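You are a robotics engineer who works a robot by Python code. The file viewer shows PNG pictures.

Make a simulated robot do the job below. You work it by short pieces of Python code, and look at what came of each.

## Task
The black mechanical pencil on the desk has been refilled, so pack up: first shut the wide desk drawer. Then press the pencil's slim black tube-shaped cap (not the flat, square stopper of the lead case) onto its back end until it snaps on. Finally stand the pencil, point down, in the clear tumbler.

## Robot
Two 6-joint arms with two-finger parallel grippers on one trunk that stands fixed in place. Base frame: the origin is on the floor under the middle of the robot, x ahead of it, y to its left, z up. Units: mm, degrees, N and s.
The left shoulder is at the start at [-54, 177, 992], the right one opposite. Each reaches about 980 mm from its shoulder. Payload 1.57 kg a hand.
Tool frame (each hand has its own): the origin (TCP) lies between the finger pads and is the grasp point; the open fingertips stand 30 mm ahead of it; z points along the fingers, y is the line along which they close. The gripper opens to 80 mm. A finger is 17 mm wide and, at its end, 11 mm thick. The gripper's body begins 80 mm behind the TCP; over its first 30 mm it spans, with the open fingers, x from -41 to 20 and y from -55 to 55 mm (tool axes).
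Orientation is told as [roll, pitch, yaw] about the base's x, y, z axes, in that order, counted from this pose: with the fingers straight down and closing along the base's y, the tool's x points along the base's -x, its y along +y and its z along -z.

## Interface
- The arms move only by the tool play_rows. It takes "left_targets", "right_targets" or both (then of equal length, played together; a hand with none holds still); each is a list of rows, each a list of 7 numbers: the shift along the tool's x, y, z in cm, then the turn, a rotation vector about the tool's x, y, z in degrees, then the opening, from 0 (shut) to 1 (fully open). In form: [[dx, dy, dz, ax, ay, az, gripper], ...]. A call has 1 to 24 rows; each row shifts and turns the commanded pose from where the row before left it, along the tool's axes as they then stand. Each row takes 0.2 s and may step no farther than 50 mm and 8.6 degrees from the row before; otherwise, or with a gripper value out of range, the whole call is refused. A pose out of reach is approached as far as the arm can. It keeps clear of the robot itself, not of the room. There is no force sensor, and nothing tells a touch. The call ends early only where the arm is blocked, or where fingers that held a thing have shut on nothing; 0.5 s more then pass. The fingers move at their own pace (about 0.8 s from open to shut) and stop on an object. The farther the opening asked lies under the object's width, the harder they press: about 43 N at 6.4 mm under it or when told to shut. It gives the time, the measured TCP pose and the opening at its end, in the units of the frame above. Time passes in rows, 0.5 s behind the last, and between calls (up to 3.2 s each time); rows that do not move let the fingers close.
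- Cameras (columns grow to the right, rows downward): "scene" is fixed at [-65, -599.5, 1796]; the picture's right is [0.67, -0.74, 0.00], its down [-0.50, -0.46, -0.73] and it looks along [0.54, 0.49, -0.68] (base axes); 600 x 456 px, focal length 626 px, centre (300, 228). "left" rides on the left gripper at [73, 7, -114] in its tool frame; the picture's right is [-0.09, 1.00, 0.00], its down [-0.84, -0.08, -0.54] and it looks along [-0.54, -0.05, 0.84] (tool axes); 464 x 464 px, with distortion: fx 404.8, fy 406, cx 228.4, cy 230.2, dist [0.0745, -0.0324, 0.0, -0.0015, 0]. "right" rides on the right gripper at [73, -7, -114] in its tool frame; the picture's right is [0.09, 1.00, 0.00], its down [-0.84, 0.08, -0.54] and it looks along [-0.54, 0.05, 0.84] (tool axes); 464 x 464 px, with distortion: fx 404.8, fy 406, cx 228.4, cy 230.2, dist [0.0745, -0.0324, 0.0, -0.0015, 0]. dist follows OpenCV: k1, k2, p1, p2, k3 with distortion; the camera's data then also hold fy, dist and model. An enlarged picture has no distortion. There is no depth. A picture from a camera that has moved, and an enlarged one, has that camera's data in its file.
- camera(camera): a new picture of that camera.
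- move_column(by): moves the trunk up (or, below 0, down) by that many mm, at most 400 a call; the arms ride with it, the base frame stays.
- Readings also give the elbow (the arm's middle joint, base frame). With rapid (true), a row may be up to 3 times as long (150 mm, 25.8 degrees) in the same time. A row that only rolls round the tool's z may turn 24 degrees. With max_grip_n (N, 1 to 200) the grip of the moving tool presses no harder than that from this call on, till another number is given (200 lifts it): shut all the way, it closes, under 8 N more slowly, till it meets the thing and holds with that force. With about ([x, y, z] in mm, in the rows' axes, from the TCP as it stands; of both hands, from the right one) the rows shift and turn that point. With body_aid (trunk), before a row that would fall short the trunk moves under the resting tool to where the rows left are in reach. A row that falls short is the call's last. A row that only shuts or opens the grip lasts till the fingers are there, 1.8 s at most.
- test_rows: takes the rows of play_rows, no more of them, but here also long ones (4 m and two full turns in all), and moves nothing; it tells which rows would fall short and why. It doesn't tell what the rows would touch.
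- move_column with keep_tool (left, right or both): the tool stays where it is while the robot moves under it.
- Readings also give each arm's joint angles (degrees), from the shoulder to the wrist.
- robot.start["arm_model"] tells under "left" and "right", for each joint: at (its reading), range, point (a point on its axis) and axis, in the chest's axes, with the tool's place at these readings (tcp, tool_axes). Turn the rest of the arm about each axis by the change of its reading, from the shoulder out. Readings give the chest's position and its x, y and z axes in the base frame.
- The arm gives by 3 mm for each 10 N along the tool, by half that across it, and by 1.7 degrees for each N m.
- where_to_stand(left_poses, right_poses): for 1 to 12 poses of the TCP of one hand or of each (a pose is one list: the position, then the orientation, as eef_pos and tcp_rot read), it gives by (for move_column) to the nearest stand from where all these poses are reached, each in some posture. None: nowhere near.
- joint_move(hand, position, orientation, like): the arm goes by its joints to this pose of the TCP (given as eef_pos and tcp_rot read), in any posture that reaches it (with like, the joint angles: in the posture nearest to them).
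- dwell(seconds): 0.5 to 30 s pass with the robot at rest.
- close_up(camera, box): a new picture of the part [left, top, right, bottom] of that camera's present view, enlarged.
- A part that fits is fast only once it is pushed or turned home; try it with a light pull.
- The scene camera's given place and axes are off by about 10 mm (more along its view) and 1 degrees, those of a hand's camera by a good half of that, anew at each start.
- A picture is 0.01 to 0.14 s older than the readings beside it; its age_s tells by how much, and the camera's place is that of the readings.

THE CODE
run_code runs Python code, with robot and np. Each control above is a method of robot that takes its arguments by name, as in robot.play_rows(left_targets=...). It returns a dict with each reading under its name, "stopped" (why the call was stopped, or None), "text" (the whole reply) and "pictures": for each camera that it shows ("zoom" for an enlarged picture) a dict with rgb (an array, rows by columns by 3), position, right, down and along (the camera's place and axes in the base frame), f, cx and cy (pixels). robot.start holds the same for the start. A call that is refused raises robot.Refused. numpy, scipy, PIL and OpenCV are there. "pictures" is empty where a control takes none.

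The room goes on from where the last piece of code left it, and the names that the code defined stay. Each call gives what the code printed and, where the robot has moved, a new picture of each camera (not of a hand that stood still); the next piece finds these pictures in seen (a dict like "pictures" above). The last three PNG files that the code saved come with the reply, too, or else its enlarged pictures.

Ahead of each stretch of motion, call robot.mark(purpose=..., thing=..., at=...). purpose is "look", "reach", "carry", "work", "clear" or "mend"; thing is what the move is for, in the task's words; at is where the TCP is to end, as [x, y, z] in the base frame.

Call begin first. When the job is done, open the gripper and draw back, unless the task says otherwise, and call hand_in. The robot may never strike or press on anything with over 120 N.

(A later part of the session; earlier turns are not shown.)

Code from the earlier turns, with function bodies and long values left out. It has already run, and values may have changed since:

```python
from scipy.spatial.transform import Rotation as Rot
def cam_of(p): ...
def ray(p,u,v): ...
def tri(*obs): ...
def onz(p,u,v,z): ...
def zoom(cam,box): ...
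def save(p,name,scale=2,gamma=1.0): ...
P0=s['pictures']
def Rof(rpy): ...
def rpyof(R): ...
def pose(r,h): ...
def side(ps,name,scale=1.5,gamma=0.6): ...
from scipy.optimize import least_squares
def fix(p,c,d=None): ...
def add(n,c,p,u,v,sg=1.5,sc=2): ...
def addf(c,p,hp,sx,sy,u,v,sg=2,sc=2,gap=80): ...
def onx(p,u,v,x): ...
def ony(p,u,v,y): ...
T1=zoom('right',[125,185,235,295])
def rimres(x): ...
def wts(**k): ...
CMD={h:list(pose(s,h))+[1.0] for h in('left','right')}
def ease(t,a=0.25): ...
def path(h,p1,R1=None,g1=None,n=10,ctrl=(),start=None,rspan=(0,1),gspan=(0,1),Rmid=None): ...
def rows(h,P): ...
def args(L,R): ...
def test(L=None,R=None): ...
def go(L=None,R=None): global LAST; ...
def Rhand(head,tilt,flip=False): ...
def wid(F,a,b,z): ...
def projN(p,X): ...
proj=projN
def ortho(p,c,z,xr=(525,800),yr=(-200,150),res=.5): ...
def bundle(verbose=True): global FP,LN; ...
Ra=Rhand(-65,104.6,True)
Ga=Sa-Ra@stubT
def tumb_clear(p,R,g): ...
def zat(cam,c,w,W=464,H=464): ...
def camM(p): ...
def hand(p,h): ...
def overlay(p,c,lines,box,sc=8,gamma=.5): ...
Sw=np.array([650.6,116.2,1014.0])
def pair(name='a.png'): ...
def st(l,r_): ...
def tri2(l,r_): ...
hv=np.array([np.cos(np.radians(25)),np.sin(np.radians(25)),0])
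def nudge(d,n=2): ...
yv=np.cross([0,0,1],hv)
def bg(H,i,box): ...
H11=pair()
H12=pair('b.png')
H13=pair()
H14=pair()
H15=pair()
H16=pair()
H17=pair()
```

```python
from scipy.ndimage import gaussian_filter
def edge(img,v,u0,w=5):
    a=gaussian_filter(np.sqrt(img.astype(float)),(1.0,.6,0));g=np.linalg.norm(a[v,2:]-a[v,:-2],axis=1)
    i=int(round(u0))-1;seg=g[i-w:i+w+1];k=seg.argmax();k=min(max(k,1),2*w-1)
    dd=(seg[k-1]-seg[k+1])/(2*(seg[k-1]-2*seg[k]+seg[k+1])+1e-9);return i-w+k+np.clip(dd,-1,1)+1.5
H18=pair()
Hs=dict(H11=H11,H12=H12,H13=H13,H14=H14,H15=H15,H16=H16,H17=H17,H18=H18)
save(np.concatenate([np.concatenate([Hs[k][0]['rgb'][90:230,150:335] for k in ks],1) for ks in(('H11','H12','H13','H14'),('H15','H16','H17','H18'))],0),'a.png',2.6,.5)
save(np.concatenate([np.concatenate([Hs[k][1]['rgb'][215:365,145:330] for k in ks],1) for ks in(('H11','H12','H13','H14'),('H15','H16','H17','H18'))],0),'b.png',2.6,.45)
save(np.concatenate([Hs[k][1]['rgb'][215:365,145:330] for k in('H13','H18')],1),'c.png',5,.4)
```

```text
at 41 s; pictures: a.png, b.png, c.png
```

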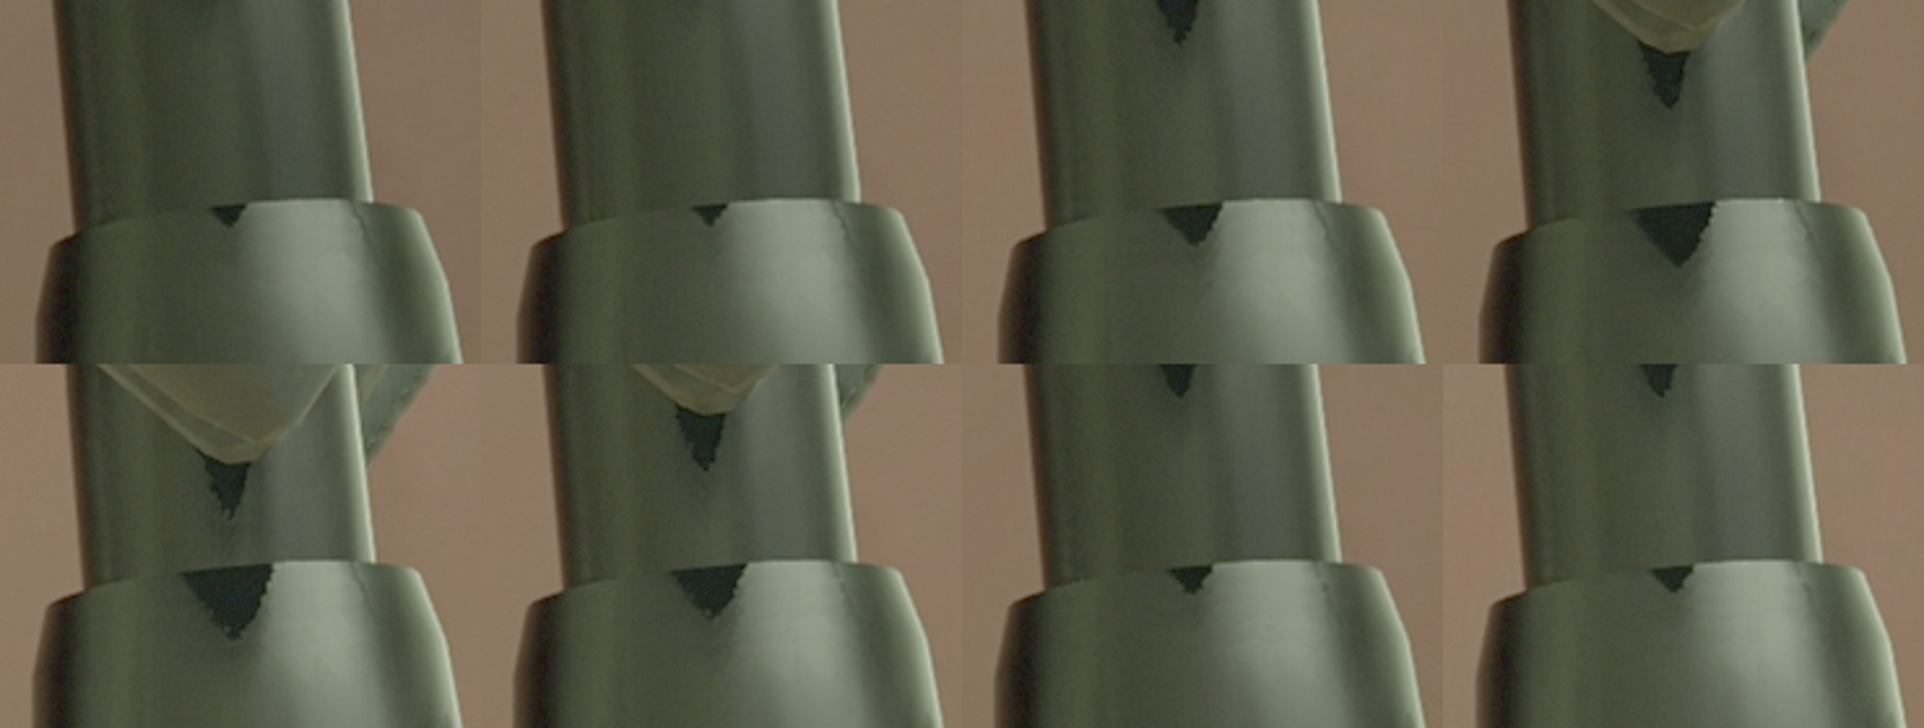

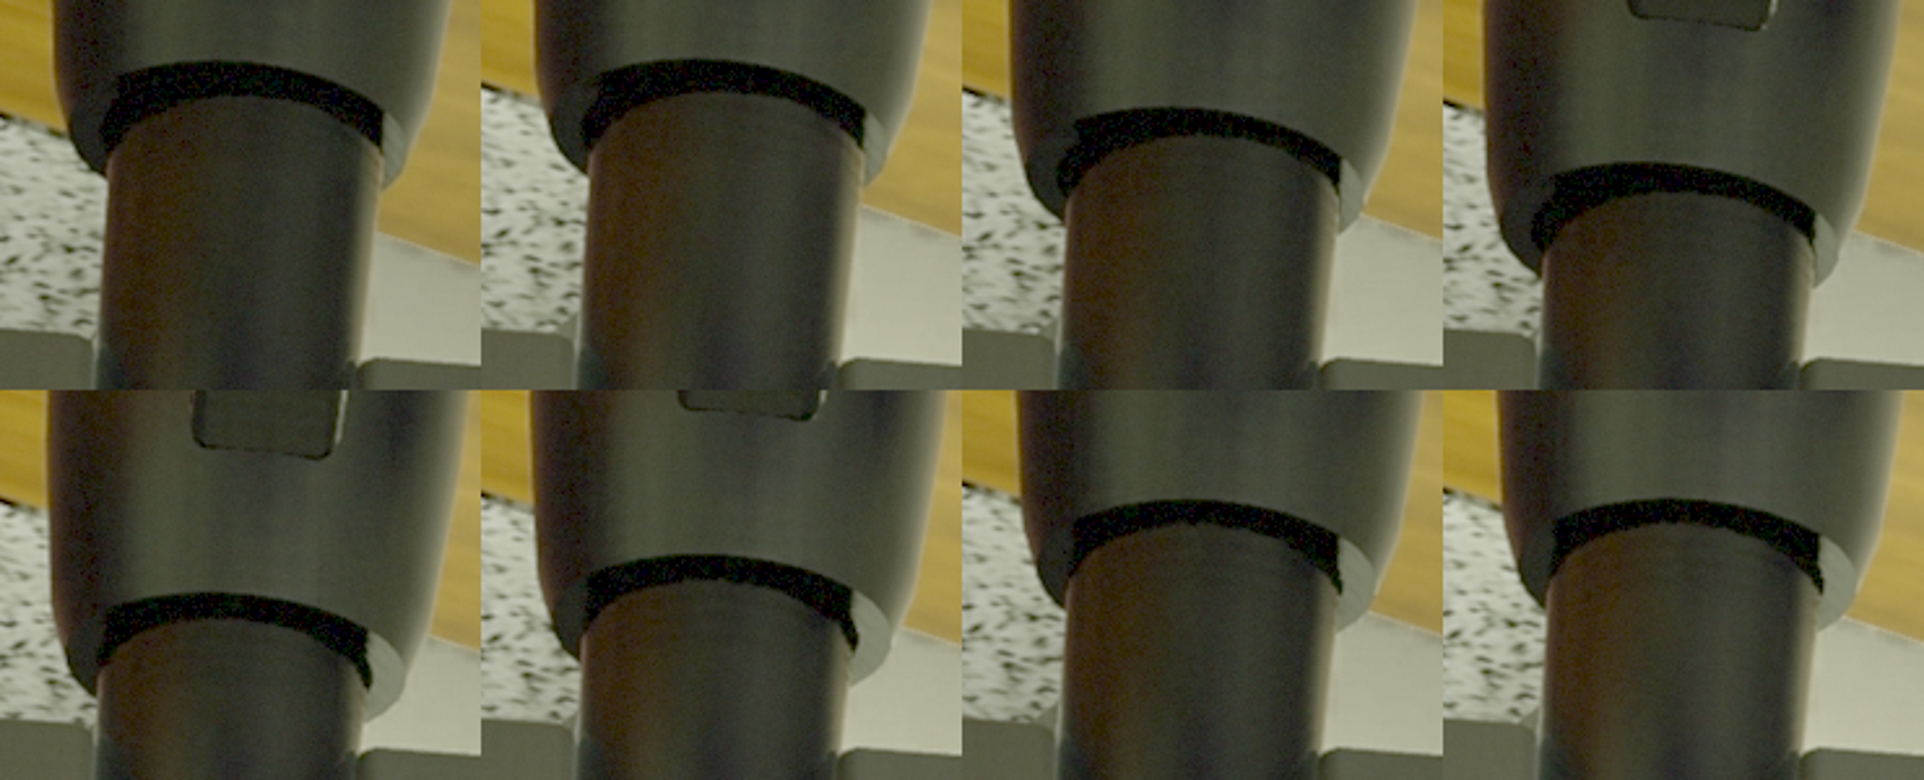

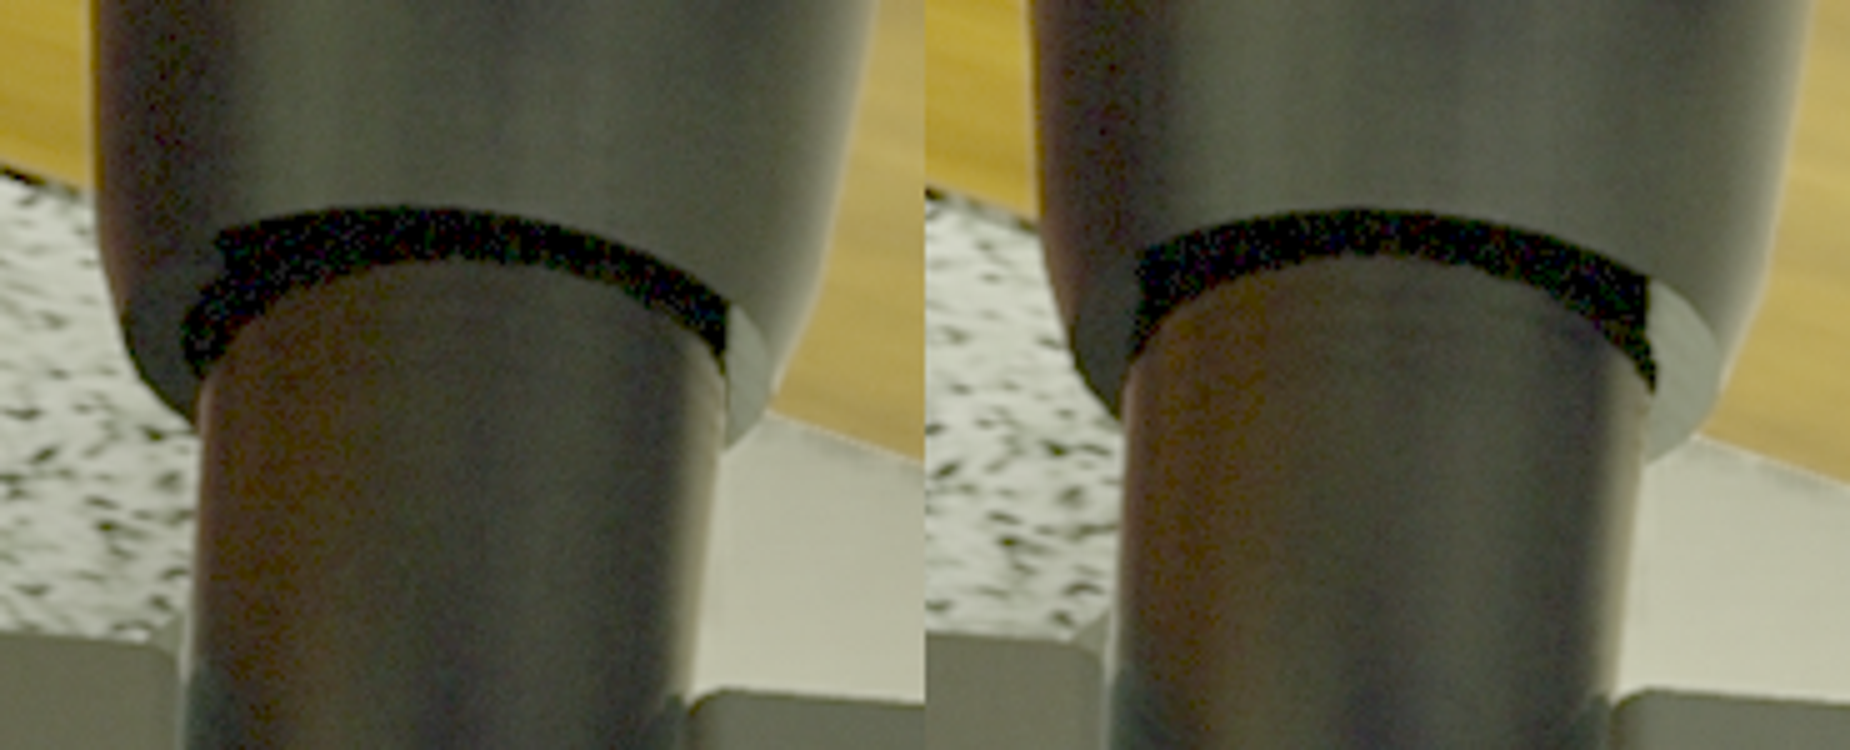

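```python
robot.mark(purpose='clear',thing='black mechanical pencil',at=Ga.round().tolist())
r=go([[Ga,Ra,0.16]])
H19=pair()
S7_=zat('scene',proj(fix(P0['scene'],'scene'),Sw-[0,0,60]),76,600,456);save(S7_,'b.png',2,.5)
```

```text
left [638.2 140.8 948.2] [179.6, 75.1, -65.3] gap 12.3 err [-1.1  1.4  0.2] [-0.32 -0.03  0.09] j [14.4, 56.7, 0.0, 129.5, 108.4, 81.9, 79.6]
right [ 636.7  111.7 1044.2] [-2.0, -41.5, 26.5] gap 5.5 err [ 0.5 -0.6 -1.8] [0.02 0.21 0.15] j [-23.9, 26.3, 0.0, 92.5, -4.0, 40.9, -1.3]
stopped None t 42.0 chest [-83.6, 0.4, 997.2]
at 42 s; pictures: scene, left, a.png, b.png
```

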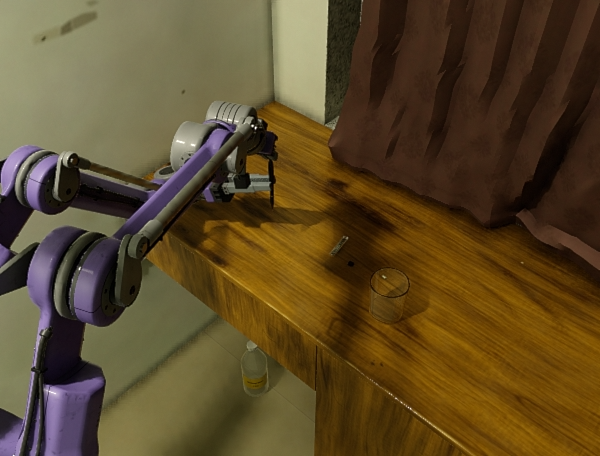

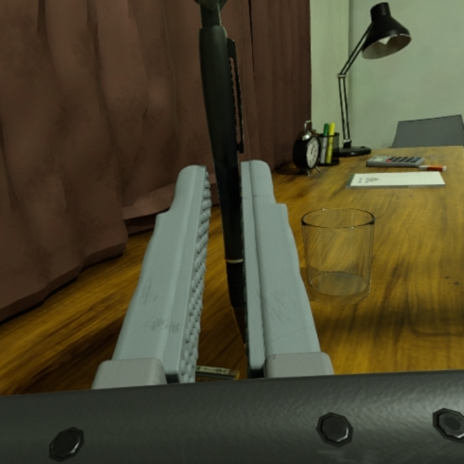

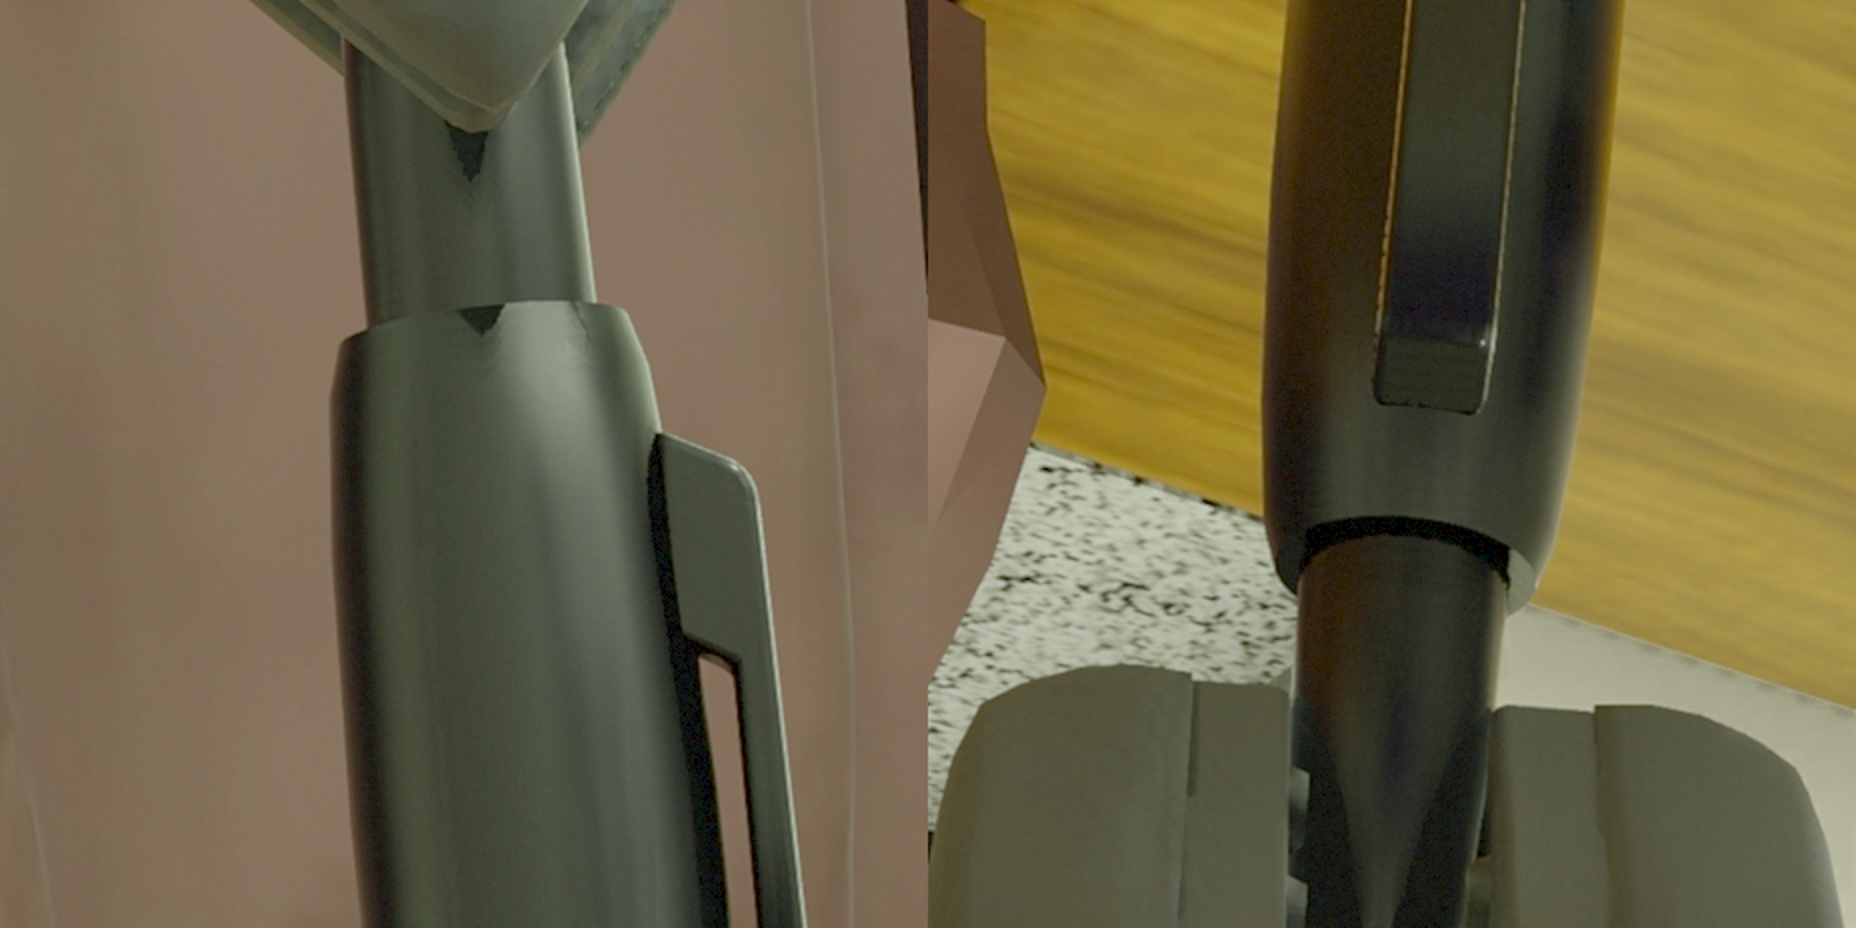

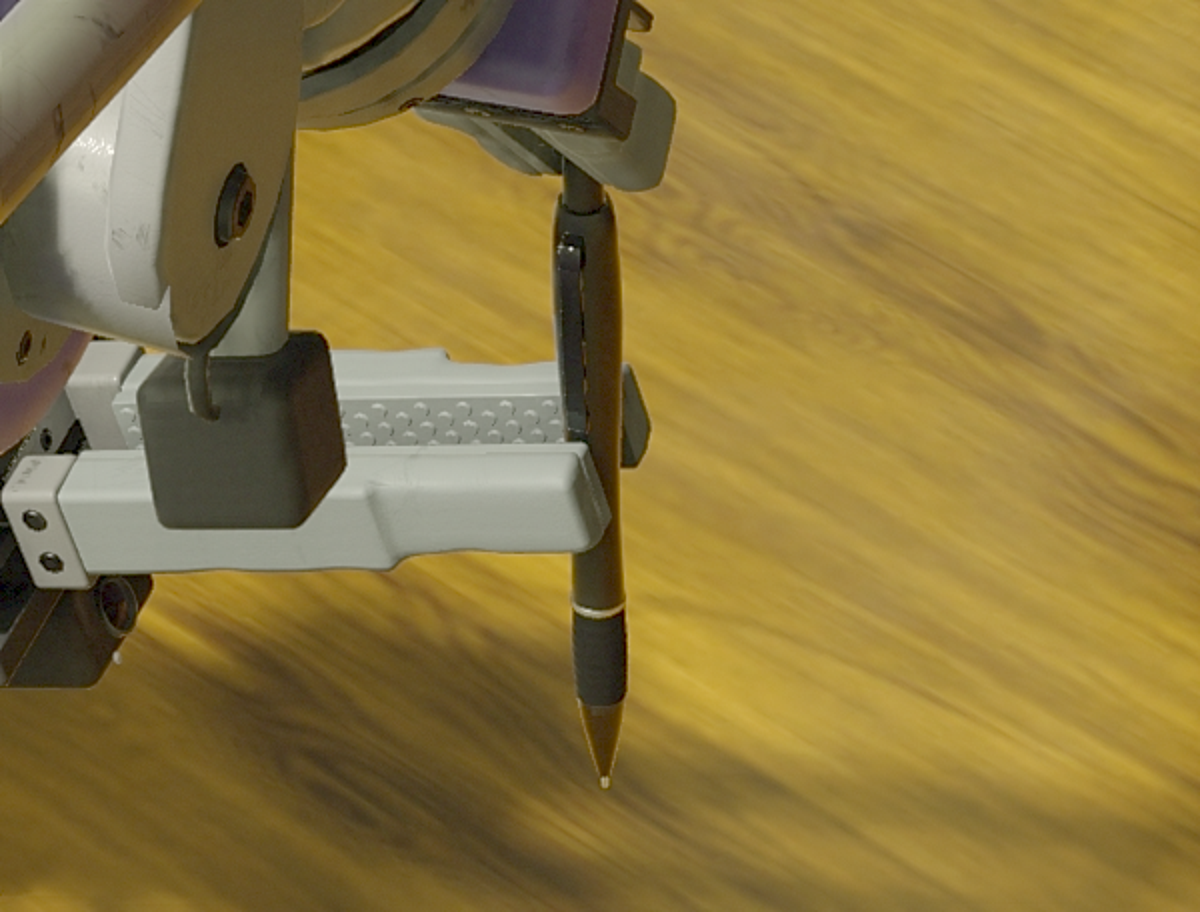

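```python
T3=zoom('left',[285,200,395,310]);save(T3,'a.png',2,.6)
def circ(c,r_,z): return [[c[0]+r_*np.cos(t),c[1]+r_*np.sin(t),z] for t in np.linspace(0,2*np.pi,60)]
zd=760.3
o=least_squares(rimres,[670,-200,860,37,35]);TC=o.x;print(TC)
Ls=[(circ(TC,TC[3],TC[2]),(255,0,0)),(circ(TC,TC[4],zd),(0,255,0)),(circ(TC,34,zd+8),(0,255,255))]
save(np.concatenate([overlay(T3,'left',Ls,[0,0,464,464],2),overlay(T1,'right',Ls,[0,0,464,464],2)],1),'b.png',1)
Q=zoom('left',[190,245,300,355]);save(Q,'c.png',2,.5)
```

```text
[ 673.81 -183.46  851.41   38.83   34.42]
at 42 s; pictures: a.png, b.png, c.png
```

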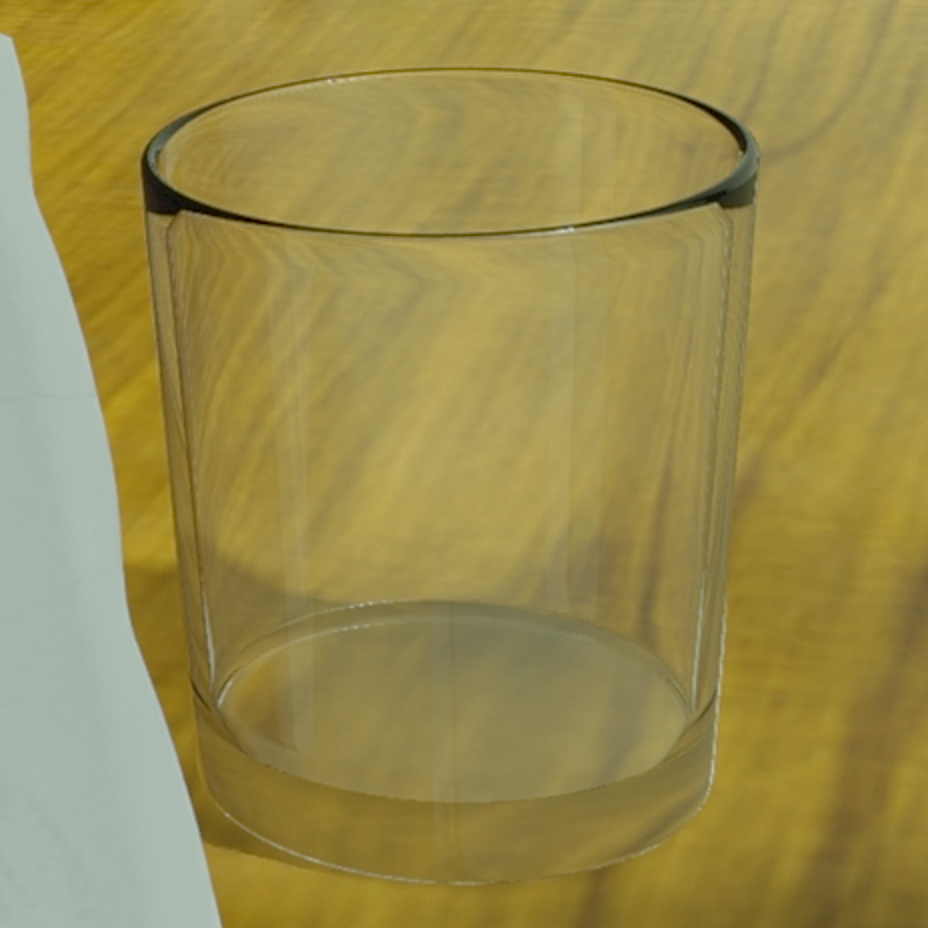

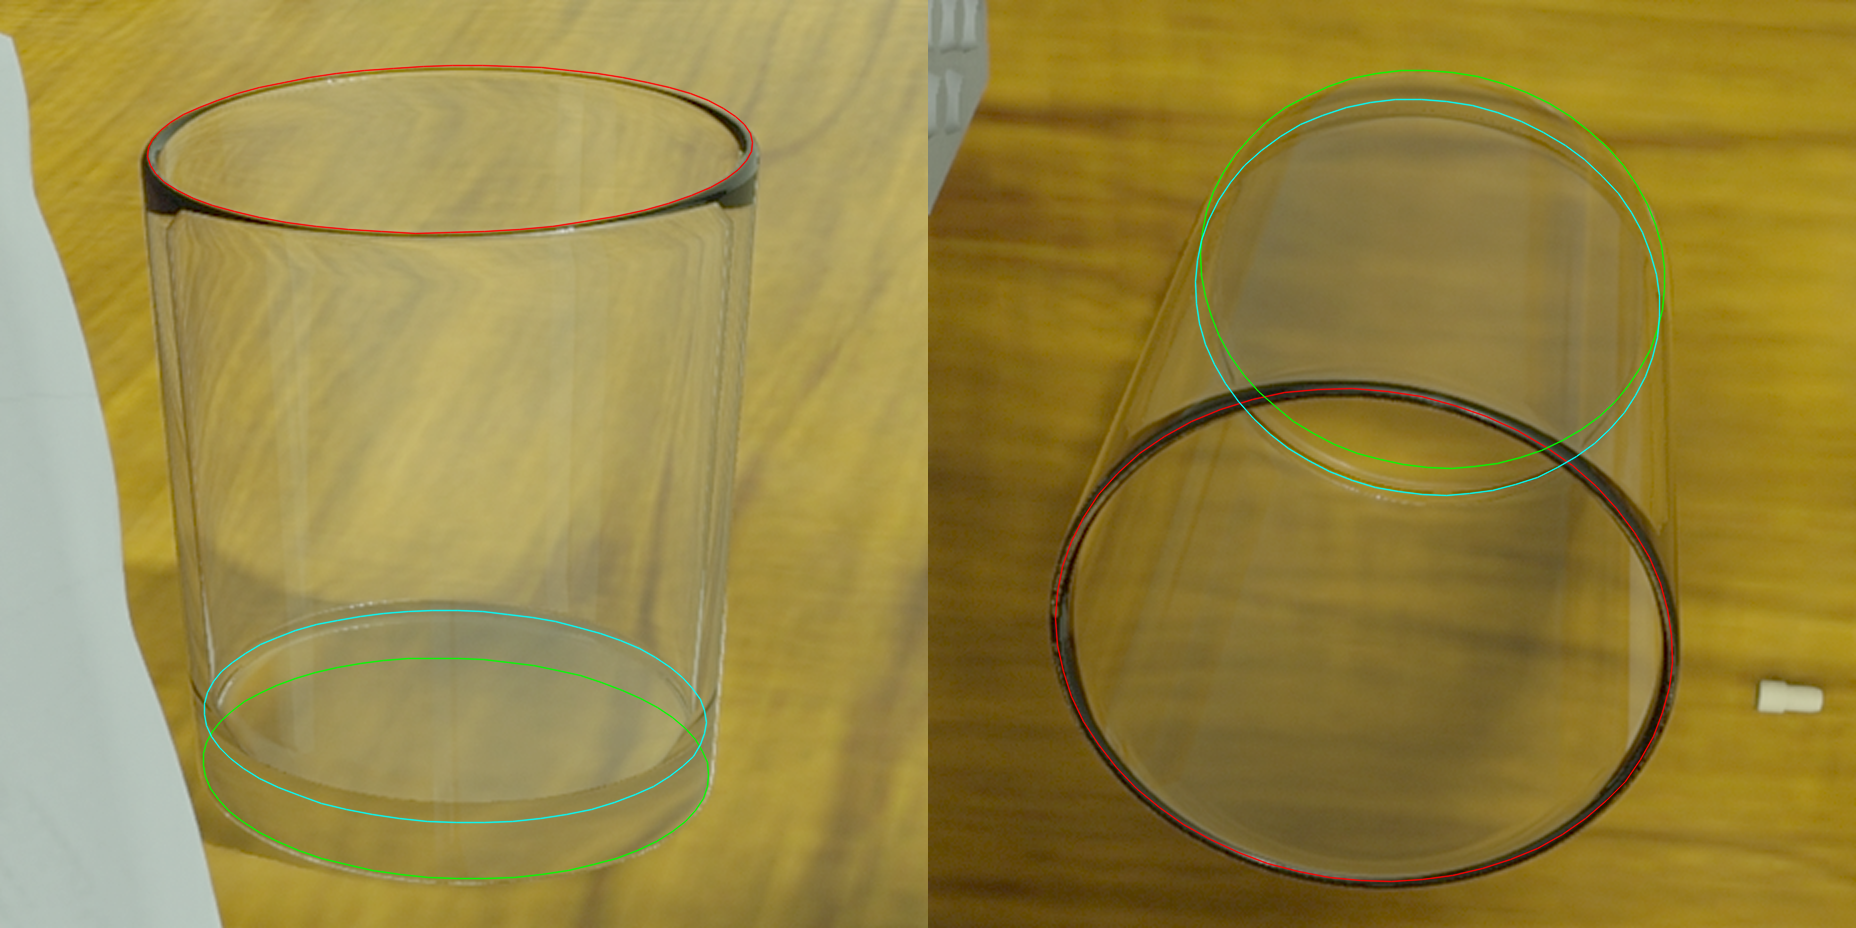

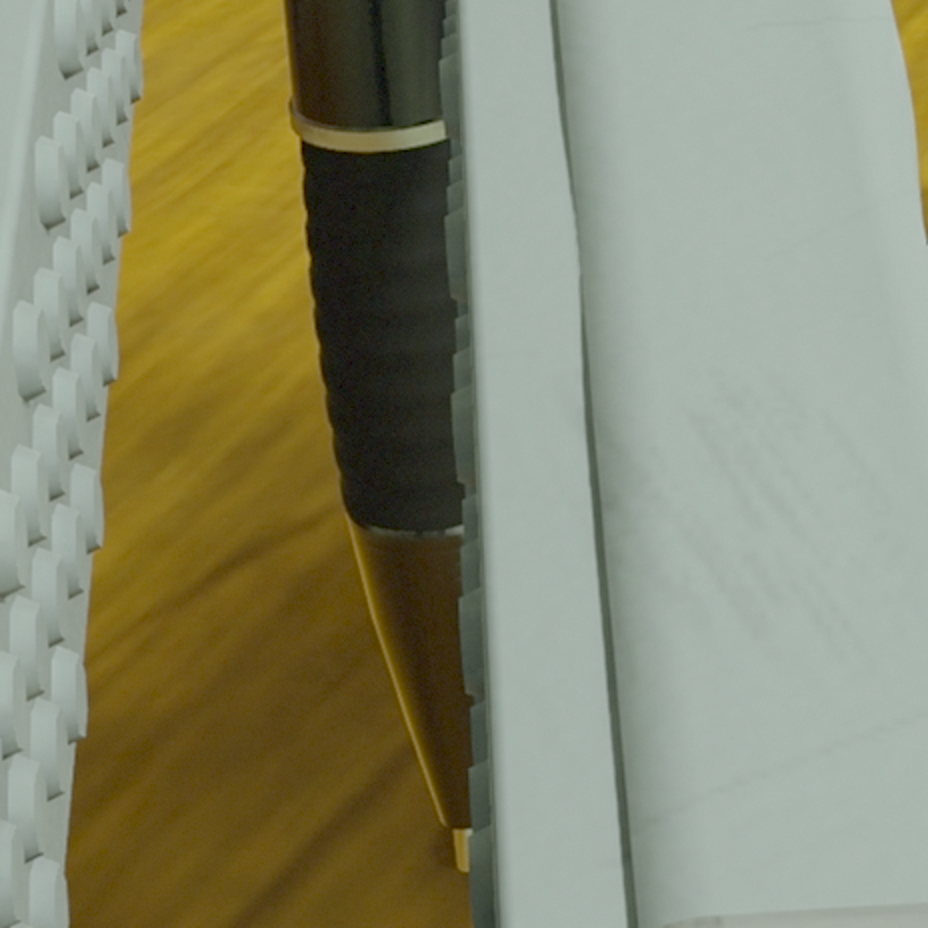

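```python
tipW,e=tri((fix(Q,'left'),464/2,870/2),(fix(S7_,'scene'),605/2,787/2))
rimW,e2=tri((fix(H19[0],'left'),484/2,327/2),(fix(H19[1],'right'),(1406-928)/2,570/2))
print(tipW,e,rimW,e2,np.linalg.norm(tipW-rimW))
axW=(rimW-tipW)/np.linalg.norm(rimW-tipW);tipW=rimW-132*axW
p,R_,g=CMD['right'];tipT=R_.T@(tipW-p);axR=R_.T@axW;print(tipT,axW)
def align(a,b):
    v=np.cross(a,b);return Rot.from_rotvec(v/np.linalg.norm(v)*np.arccos(np.clip(a@b,-1,1))).as_matrix()
Rv=Rot.from_euler('z',-25,degrees=True).as_matrix()@align(axW,np.array([0,0,1.]))@R_
def at_tip(t,lean): 
    R=Rot.from_euler('y',lean,degrees=True).as_matrix()@Rv;return np.array(t,float)-R@tipT,R
pe,Re=at_tip([681,-183.5,782],9)
pf,Rf=at_tip([684,-183.5,769.5],15.4)
PR=path('right',pe,Re,0,n=18,ctrl=[[pe[0]-10,-175,p[2]+12],[pe[0],pe[1],p[2]+12]],rspan=(0,.9))
print(np.array([a+R@tipT for a,R,_ in PR]).round());print(pf,rpyof(Rf))
Gl=Ga+70*yv+[0,0,10]
PL=[[Ga,Ra,.35]]+path('left',Gl,Ra,.7,n=5,start=[Ga,Ra,.35])
test(PL);test(None,PR+[[pf,Rf,0]])
```

```text
[648.  117.  878.3] [0.3, 0.3] [ 650.3  115.9 1011.3] [0.1, 0.1] 133.02443384581647
[101.39   3.91 132.88] [ 0.02 -0.01  1.  ]
[[ 649.  110.  880.]
 [ 652.   89.  880.]
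 [ 656.   57.  882.]
 [ 661.   16.  883.]
 [ 667.  -29.  884.]
 [ 672.  -67.  884.]
 [ 675.  -98.  883.]
 [ 678. -123.  880.]
 [ 681. -143.  876.]
 [ 682. -158.  869.]
 [ 683. -168.  861.]
 [ 683. -176.  850.]
 [ 682. -180.  836.]
 [ 682. -182.  820.]
 [ 681. -183.  804.]
 [ 681. -183.  792.]
 [ 681. -183.  785.]
 [ 681. -184.  782.]]
[ 714.03 -180.29  933.94] [ -2.65 -26.96   1.85]
left_targets 6 max step 18.85618083164126 9.261097944783008e-15
every row is in reach
right_targets 19 max step 44.008387983621546 6.4000000000000075
every row is in reach
at 42 s; pictures: scene
```

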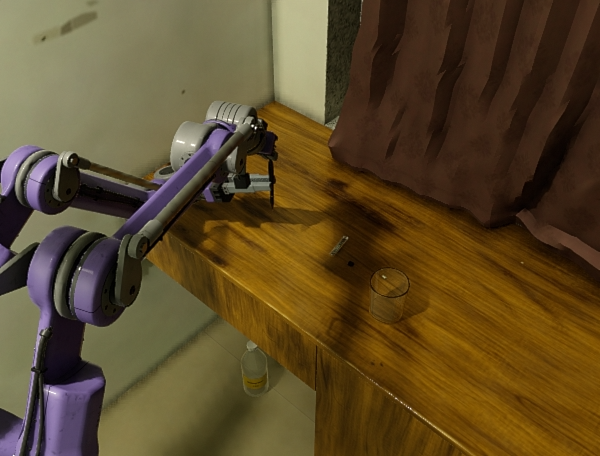

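```python
robot.mark(purpose='clear',thing='black mechanical pencil',at=Gl.round().tolist())
r=go(PL)
robot.mark(purpose='carry',thing='black mechanical pencil',at=pe.round().tolist())
r=go(None,PR)
Pl=robot.camera(camera='left')['pictures']['left']
cT=proj(fix(Pl,'left'),[685,-183,838]);print(cT)
U1=zat('left',cT,170);U2=zat('scene',[392,280],100,600,456)
Ls=[(circ(TC,TC[3],TC[2]),(255,0,0)),([pe+Re@tipT,pe+Re@(tipT+145*axR)],(0,255,255))]
save(overlay(U1,'left',Ls,[0,0,464,464],2),'a.png',1);save(overlay(U2,'scene',Ls,[0,0,600,456],2),'b.png',1)
```

```text
left [610.  205.9 956.9] [179.6, 75.1, -65.2] gap 56.5 err [ 0.3  3.  -1.1] [-0.31 -0.03  0.19] j [20.8, 54.8, 0.0, 130.6, 108.1, 87.8, 81.6]
right [ 636.7  111.7 1044.2] [-2.2, -41.6, 26.5] gap 5.5 err [ 0.5 -0.6 -1.8] [-0.07  0.05  0.01] j [-23.9, 26.3, 0.0, 92.5, -4.0, 40.9, -1.3]
stopped None t 43.9 chest [-83.6, 0.4, 997.3]
left [610.1 205.5 956.7] [179.6, 75.1, -65.2] gap 56.5 err [ 0.4  2.6 -1.3] [-0.31 -0.03  0.19] j [20.7, 54.8, 0.0, 130.6, 108.2, 87.8, 81.6]
right [ 692.3 -180.7  947.9] [-2.6, -33.2, 1.7] gap 5.5 err [-0.2 -0.4 -0.9] [ 0.24  0.16 -0.11] j [-0.3, 33.2, 0.0, 100.8, -2.6, 48.6, 0.6]
stopped None t 48.0 chest [-83.6, 0.4, 997.3]
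[317.79 218.13]
at 48 s; pictures: scene, right, left, a.png, b.png
```

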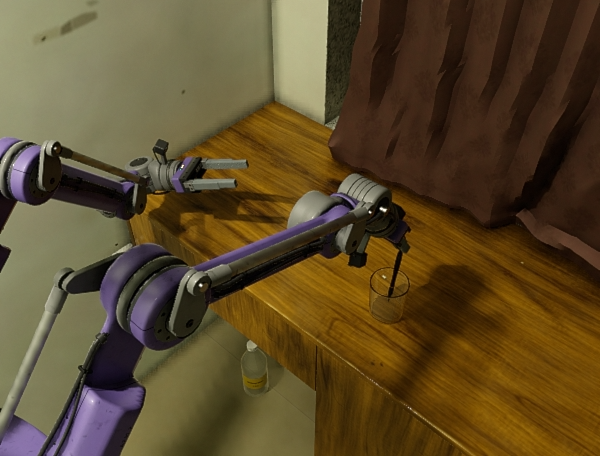

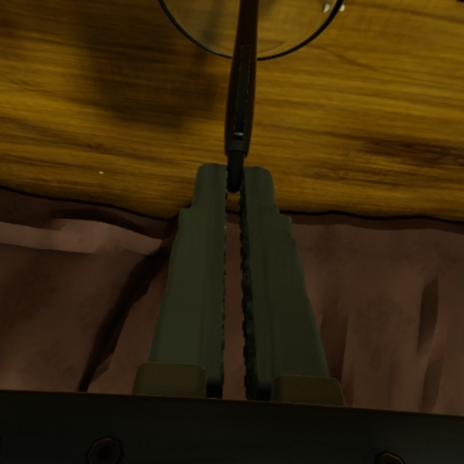

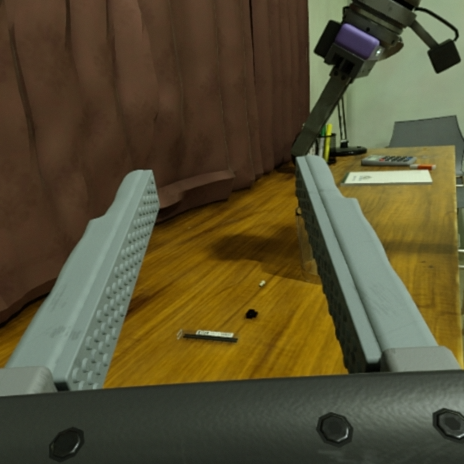

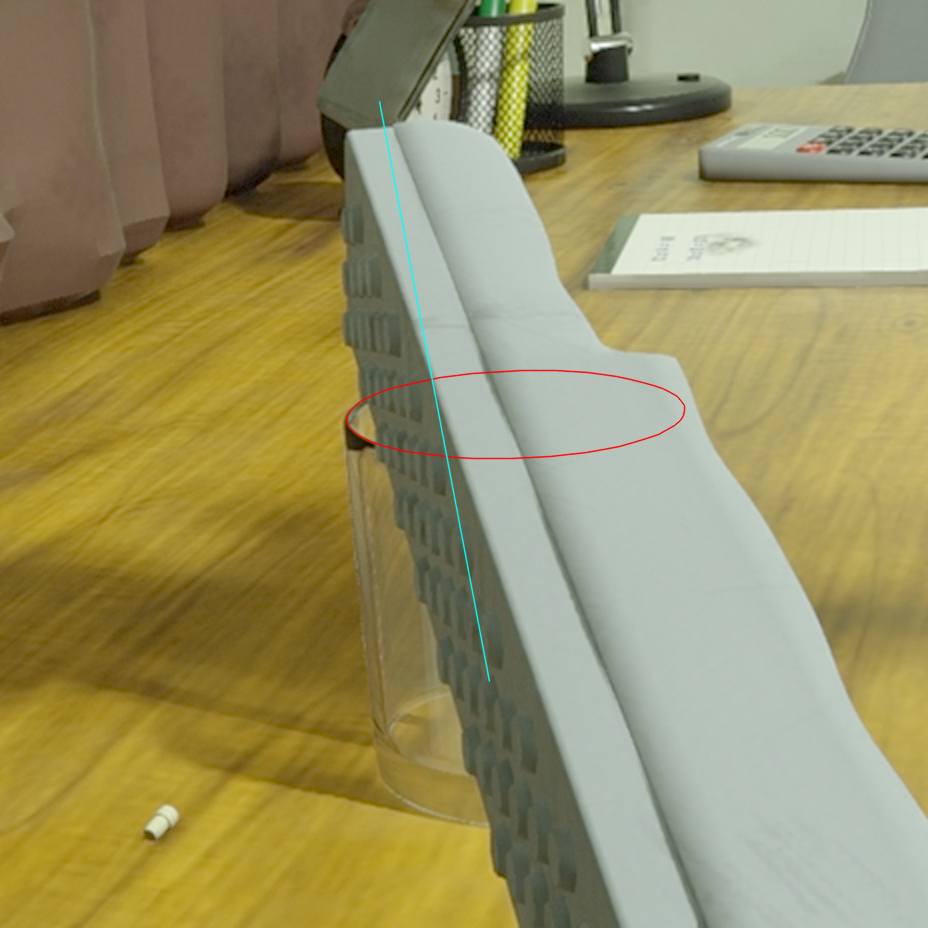

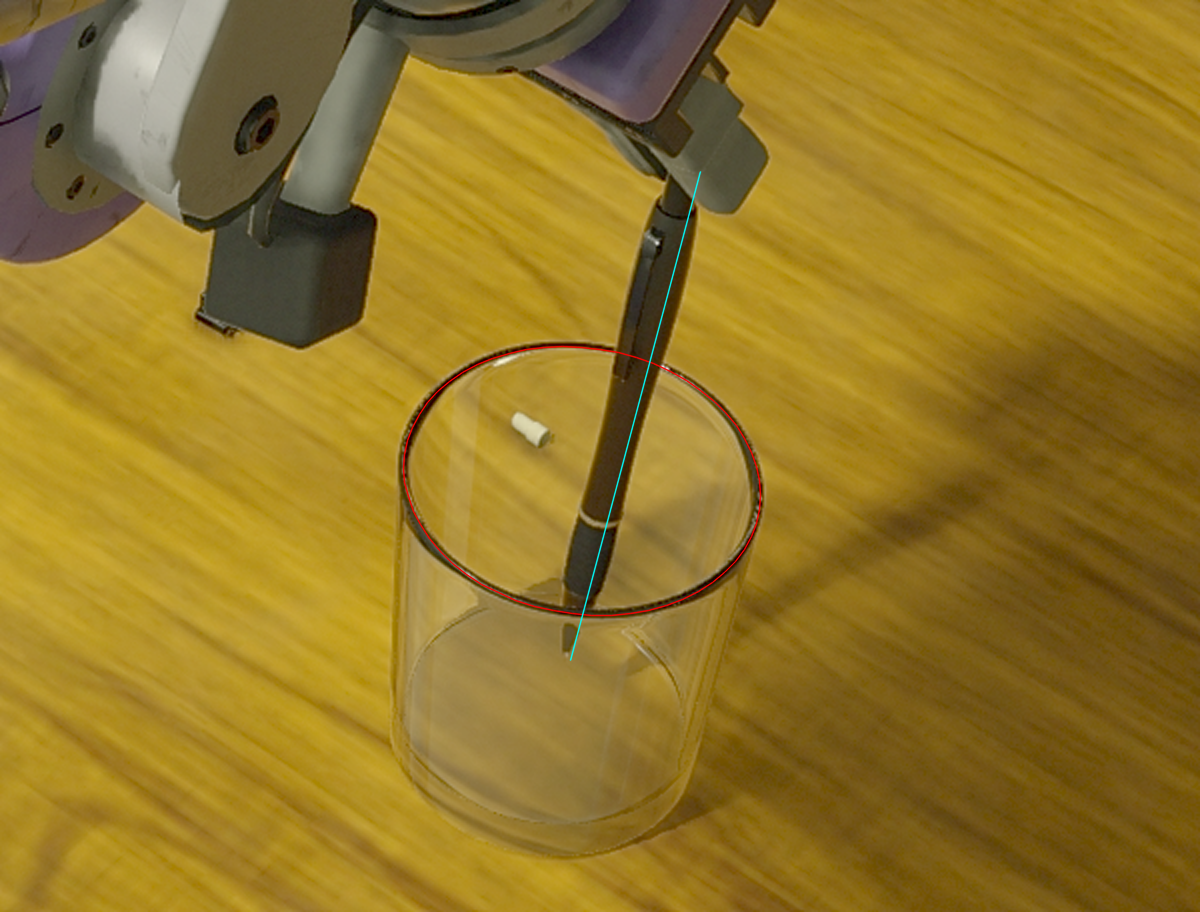

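```python
pf,Rf=at_tip([684,-184.2,770.3],15.3)
robot.mark(purpose='carry',thing='black mechanical pencil',at=pf.round().tolist())
r=go(None,path('right',pf,Rf,0,n=5))
U3=zat('scene',[392,280],100,600,456);save(U3,'a.png',2,.55)
assert r['stopped'] is None
robot.mark(purpose='clear',thing='black mechanical pencil',at=pf.round().tolist())
r=go(None,[[pf,Rf,.3]])
U4=zat('scene',[392,280],100,600,456);save(U4,'b.png',2,.55)
```

```text
left [610.1 205.5 956.7] [179.7, 75.1, -65.2] gap 56.5 err [ 0.4  2.6 -1.3] [-0.3  -0.06  0.09] j [20.7, 54.8, 0.0, 130.6, 108.2, 87.8, 81.6]
right [ 713.2 -181.5  935. ] [-2.8, -27.1, 1.7] gap 5.5 err [-0.5 -0.5  0.2] [-0.13 -0.05 -0.22] j [-0.3, 40.8, 0.0, 95.0, -2.6, 54.6, 0.2]
stopped None t 49.4 chest [-83.6, 0.3, 997.2]
left [610.1 205.6 956.7] [179.7, 75.1, -65.2] gap 56.5 err [ 0.4  2.7 -1.3] [-0.3  -0.06  0.09] j [20.7, 54.8, 0.0, 130.6, 108.2, 87.8, 81.6]
right [ 713.1 -181.4  935. ] [-2.8, -27.1, 1.7] gap 24.7 err [-0.6 -0.4  0.2] [-0.13 -0.05 -0.22] j [-0.3, 40.8, 0.0, 95.1, -2.6, 54.6, 0.2]
stopped None t 49.9 chest [-83.6, 0.4, 997.2]
at 50 s; pictures: scene, right, a.png, b.png
```

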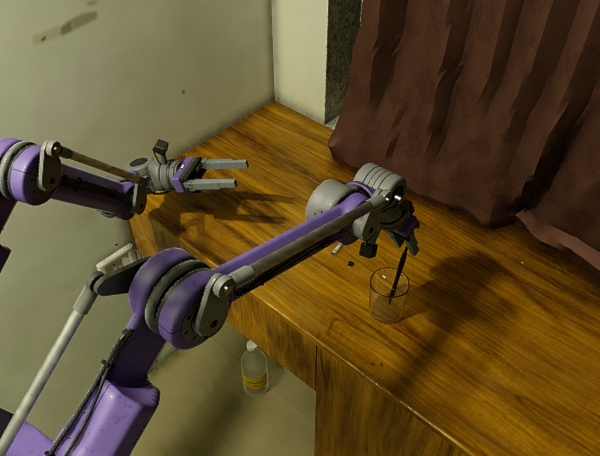

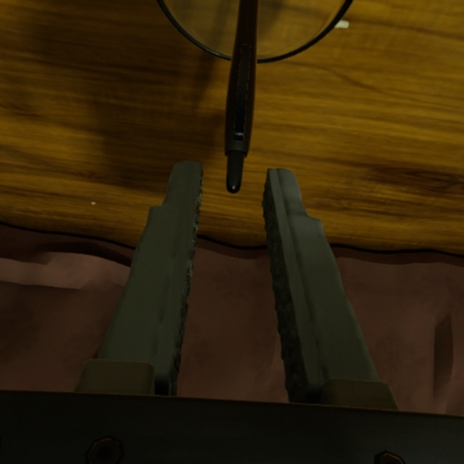

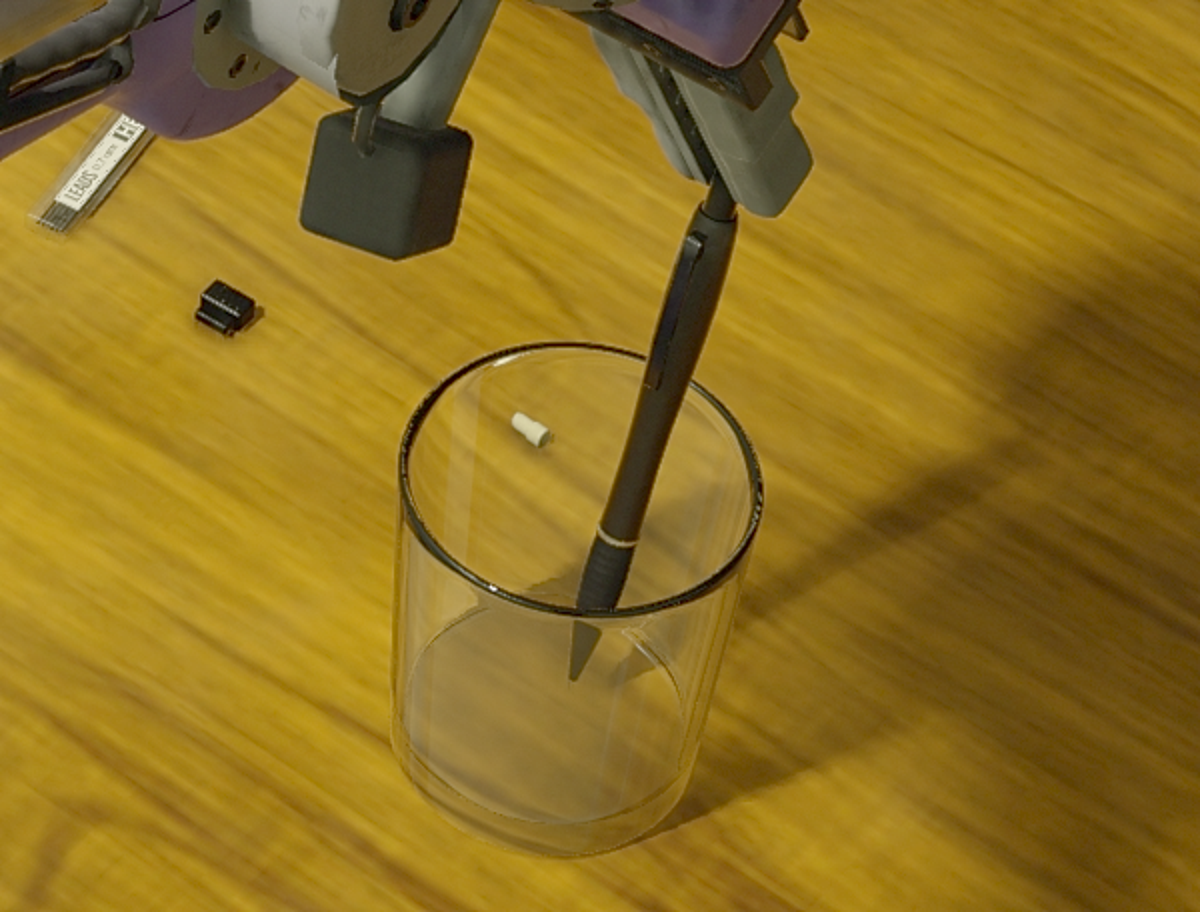

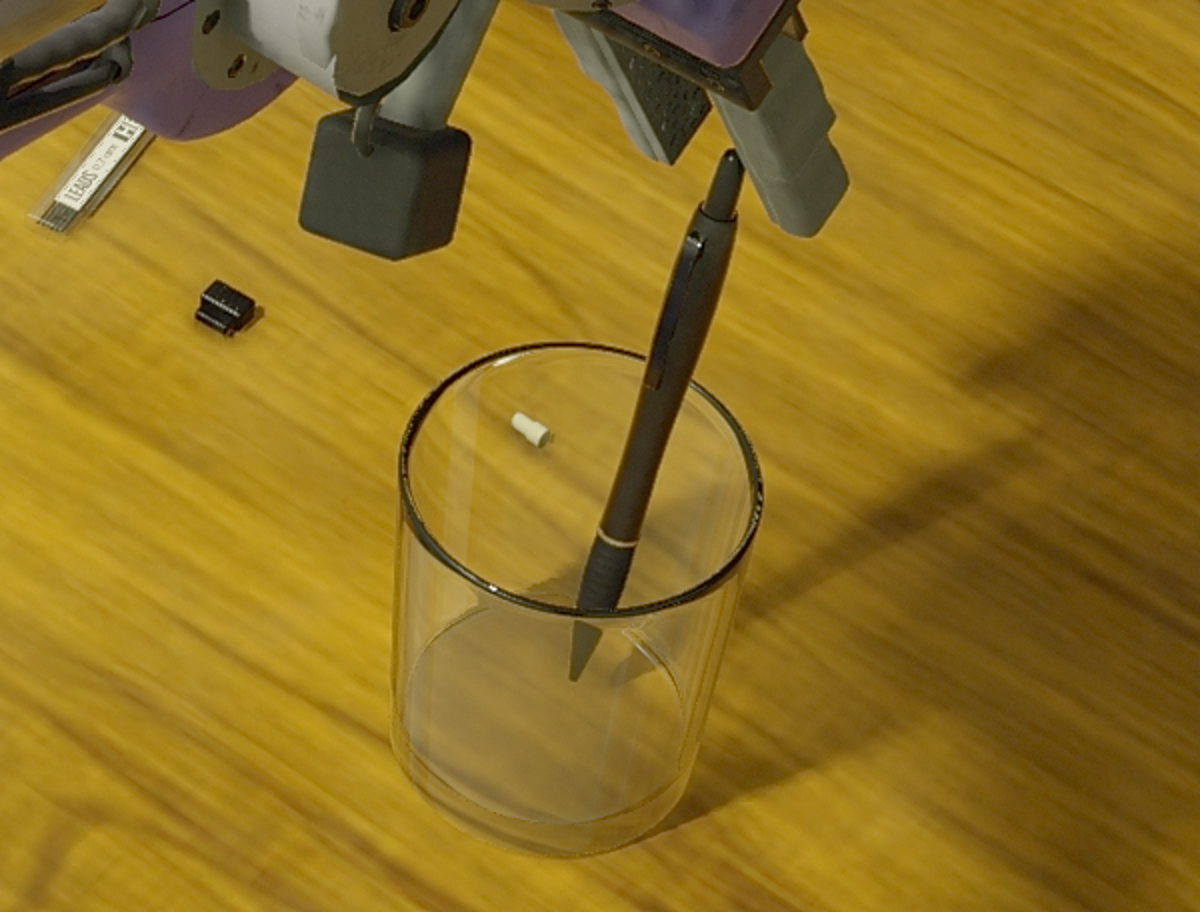

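```python
pz=pf-130*Rf[:,2]+[-40,0,0]
robot.mark(purpose='clear',thing='black mechanical pencil',at=pz.round().tolist())
r=go(None,path('right',pz,Rf,1.0,n=6,ctrl=[pf-70*Rf[:,2]]))
U5=zat('scene',[385,278],110,600,456);save(U5,'a.png',2,.55)
save(zoom('scene',[270,315,370,425]),'b.png',1.5,.6)
save(zoom('scene',[95,175,165,245]),'c.png',1.5,.6)
```

```text
left [610.1 205.5 956.6] [179.6, 75.1, -65.2] gap 56.5 err [ 0.4  2.6 -1.4] [-0.31 -0.03  0.19] j [20.7, 54.8, 0.0, 130.6, 108.2, 87.8, 81.6]
right [ 614.2 -176.1 1050. ] [-3.0, -27.0, 2.0] gap 80.2 err [-0.3  0.8 -0.4] [-0.31  0.05 -0.01] j [-1.0, 18.8, 0.0, 88.7, -3.5, 54.9, 1.1]
stopped None t 51.6 chest [-83.5, 0.4, 997.2]
at 52 s; pictures: scene, right, a.png, b.png, c.png
```

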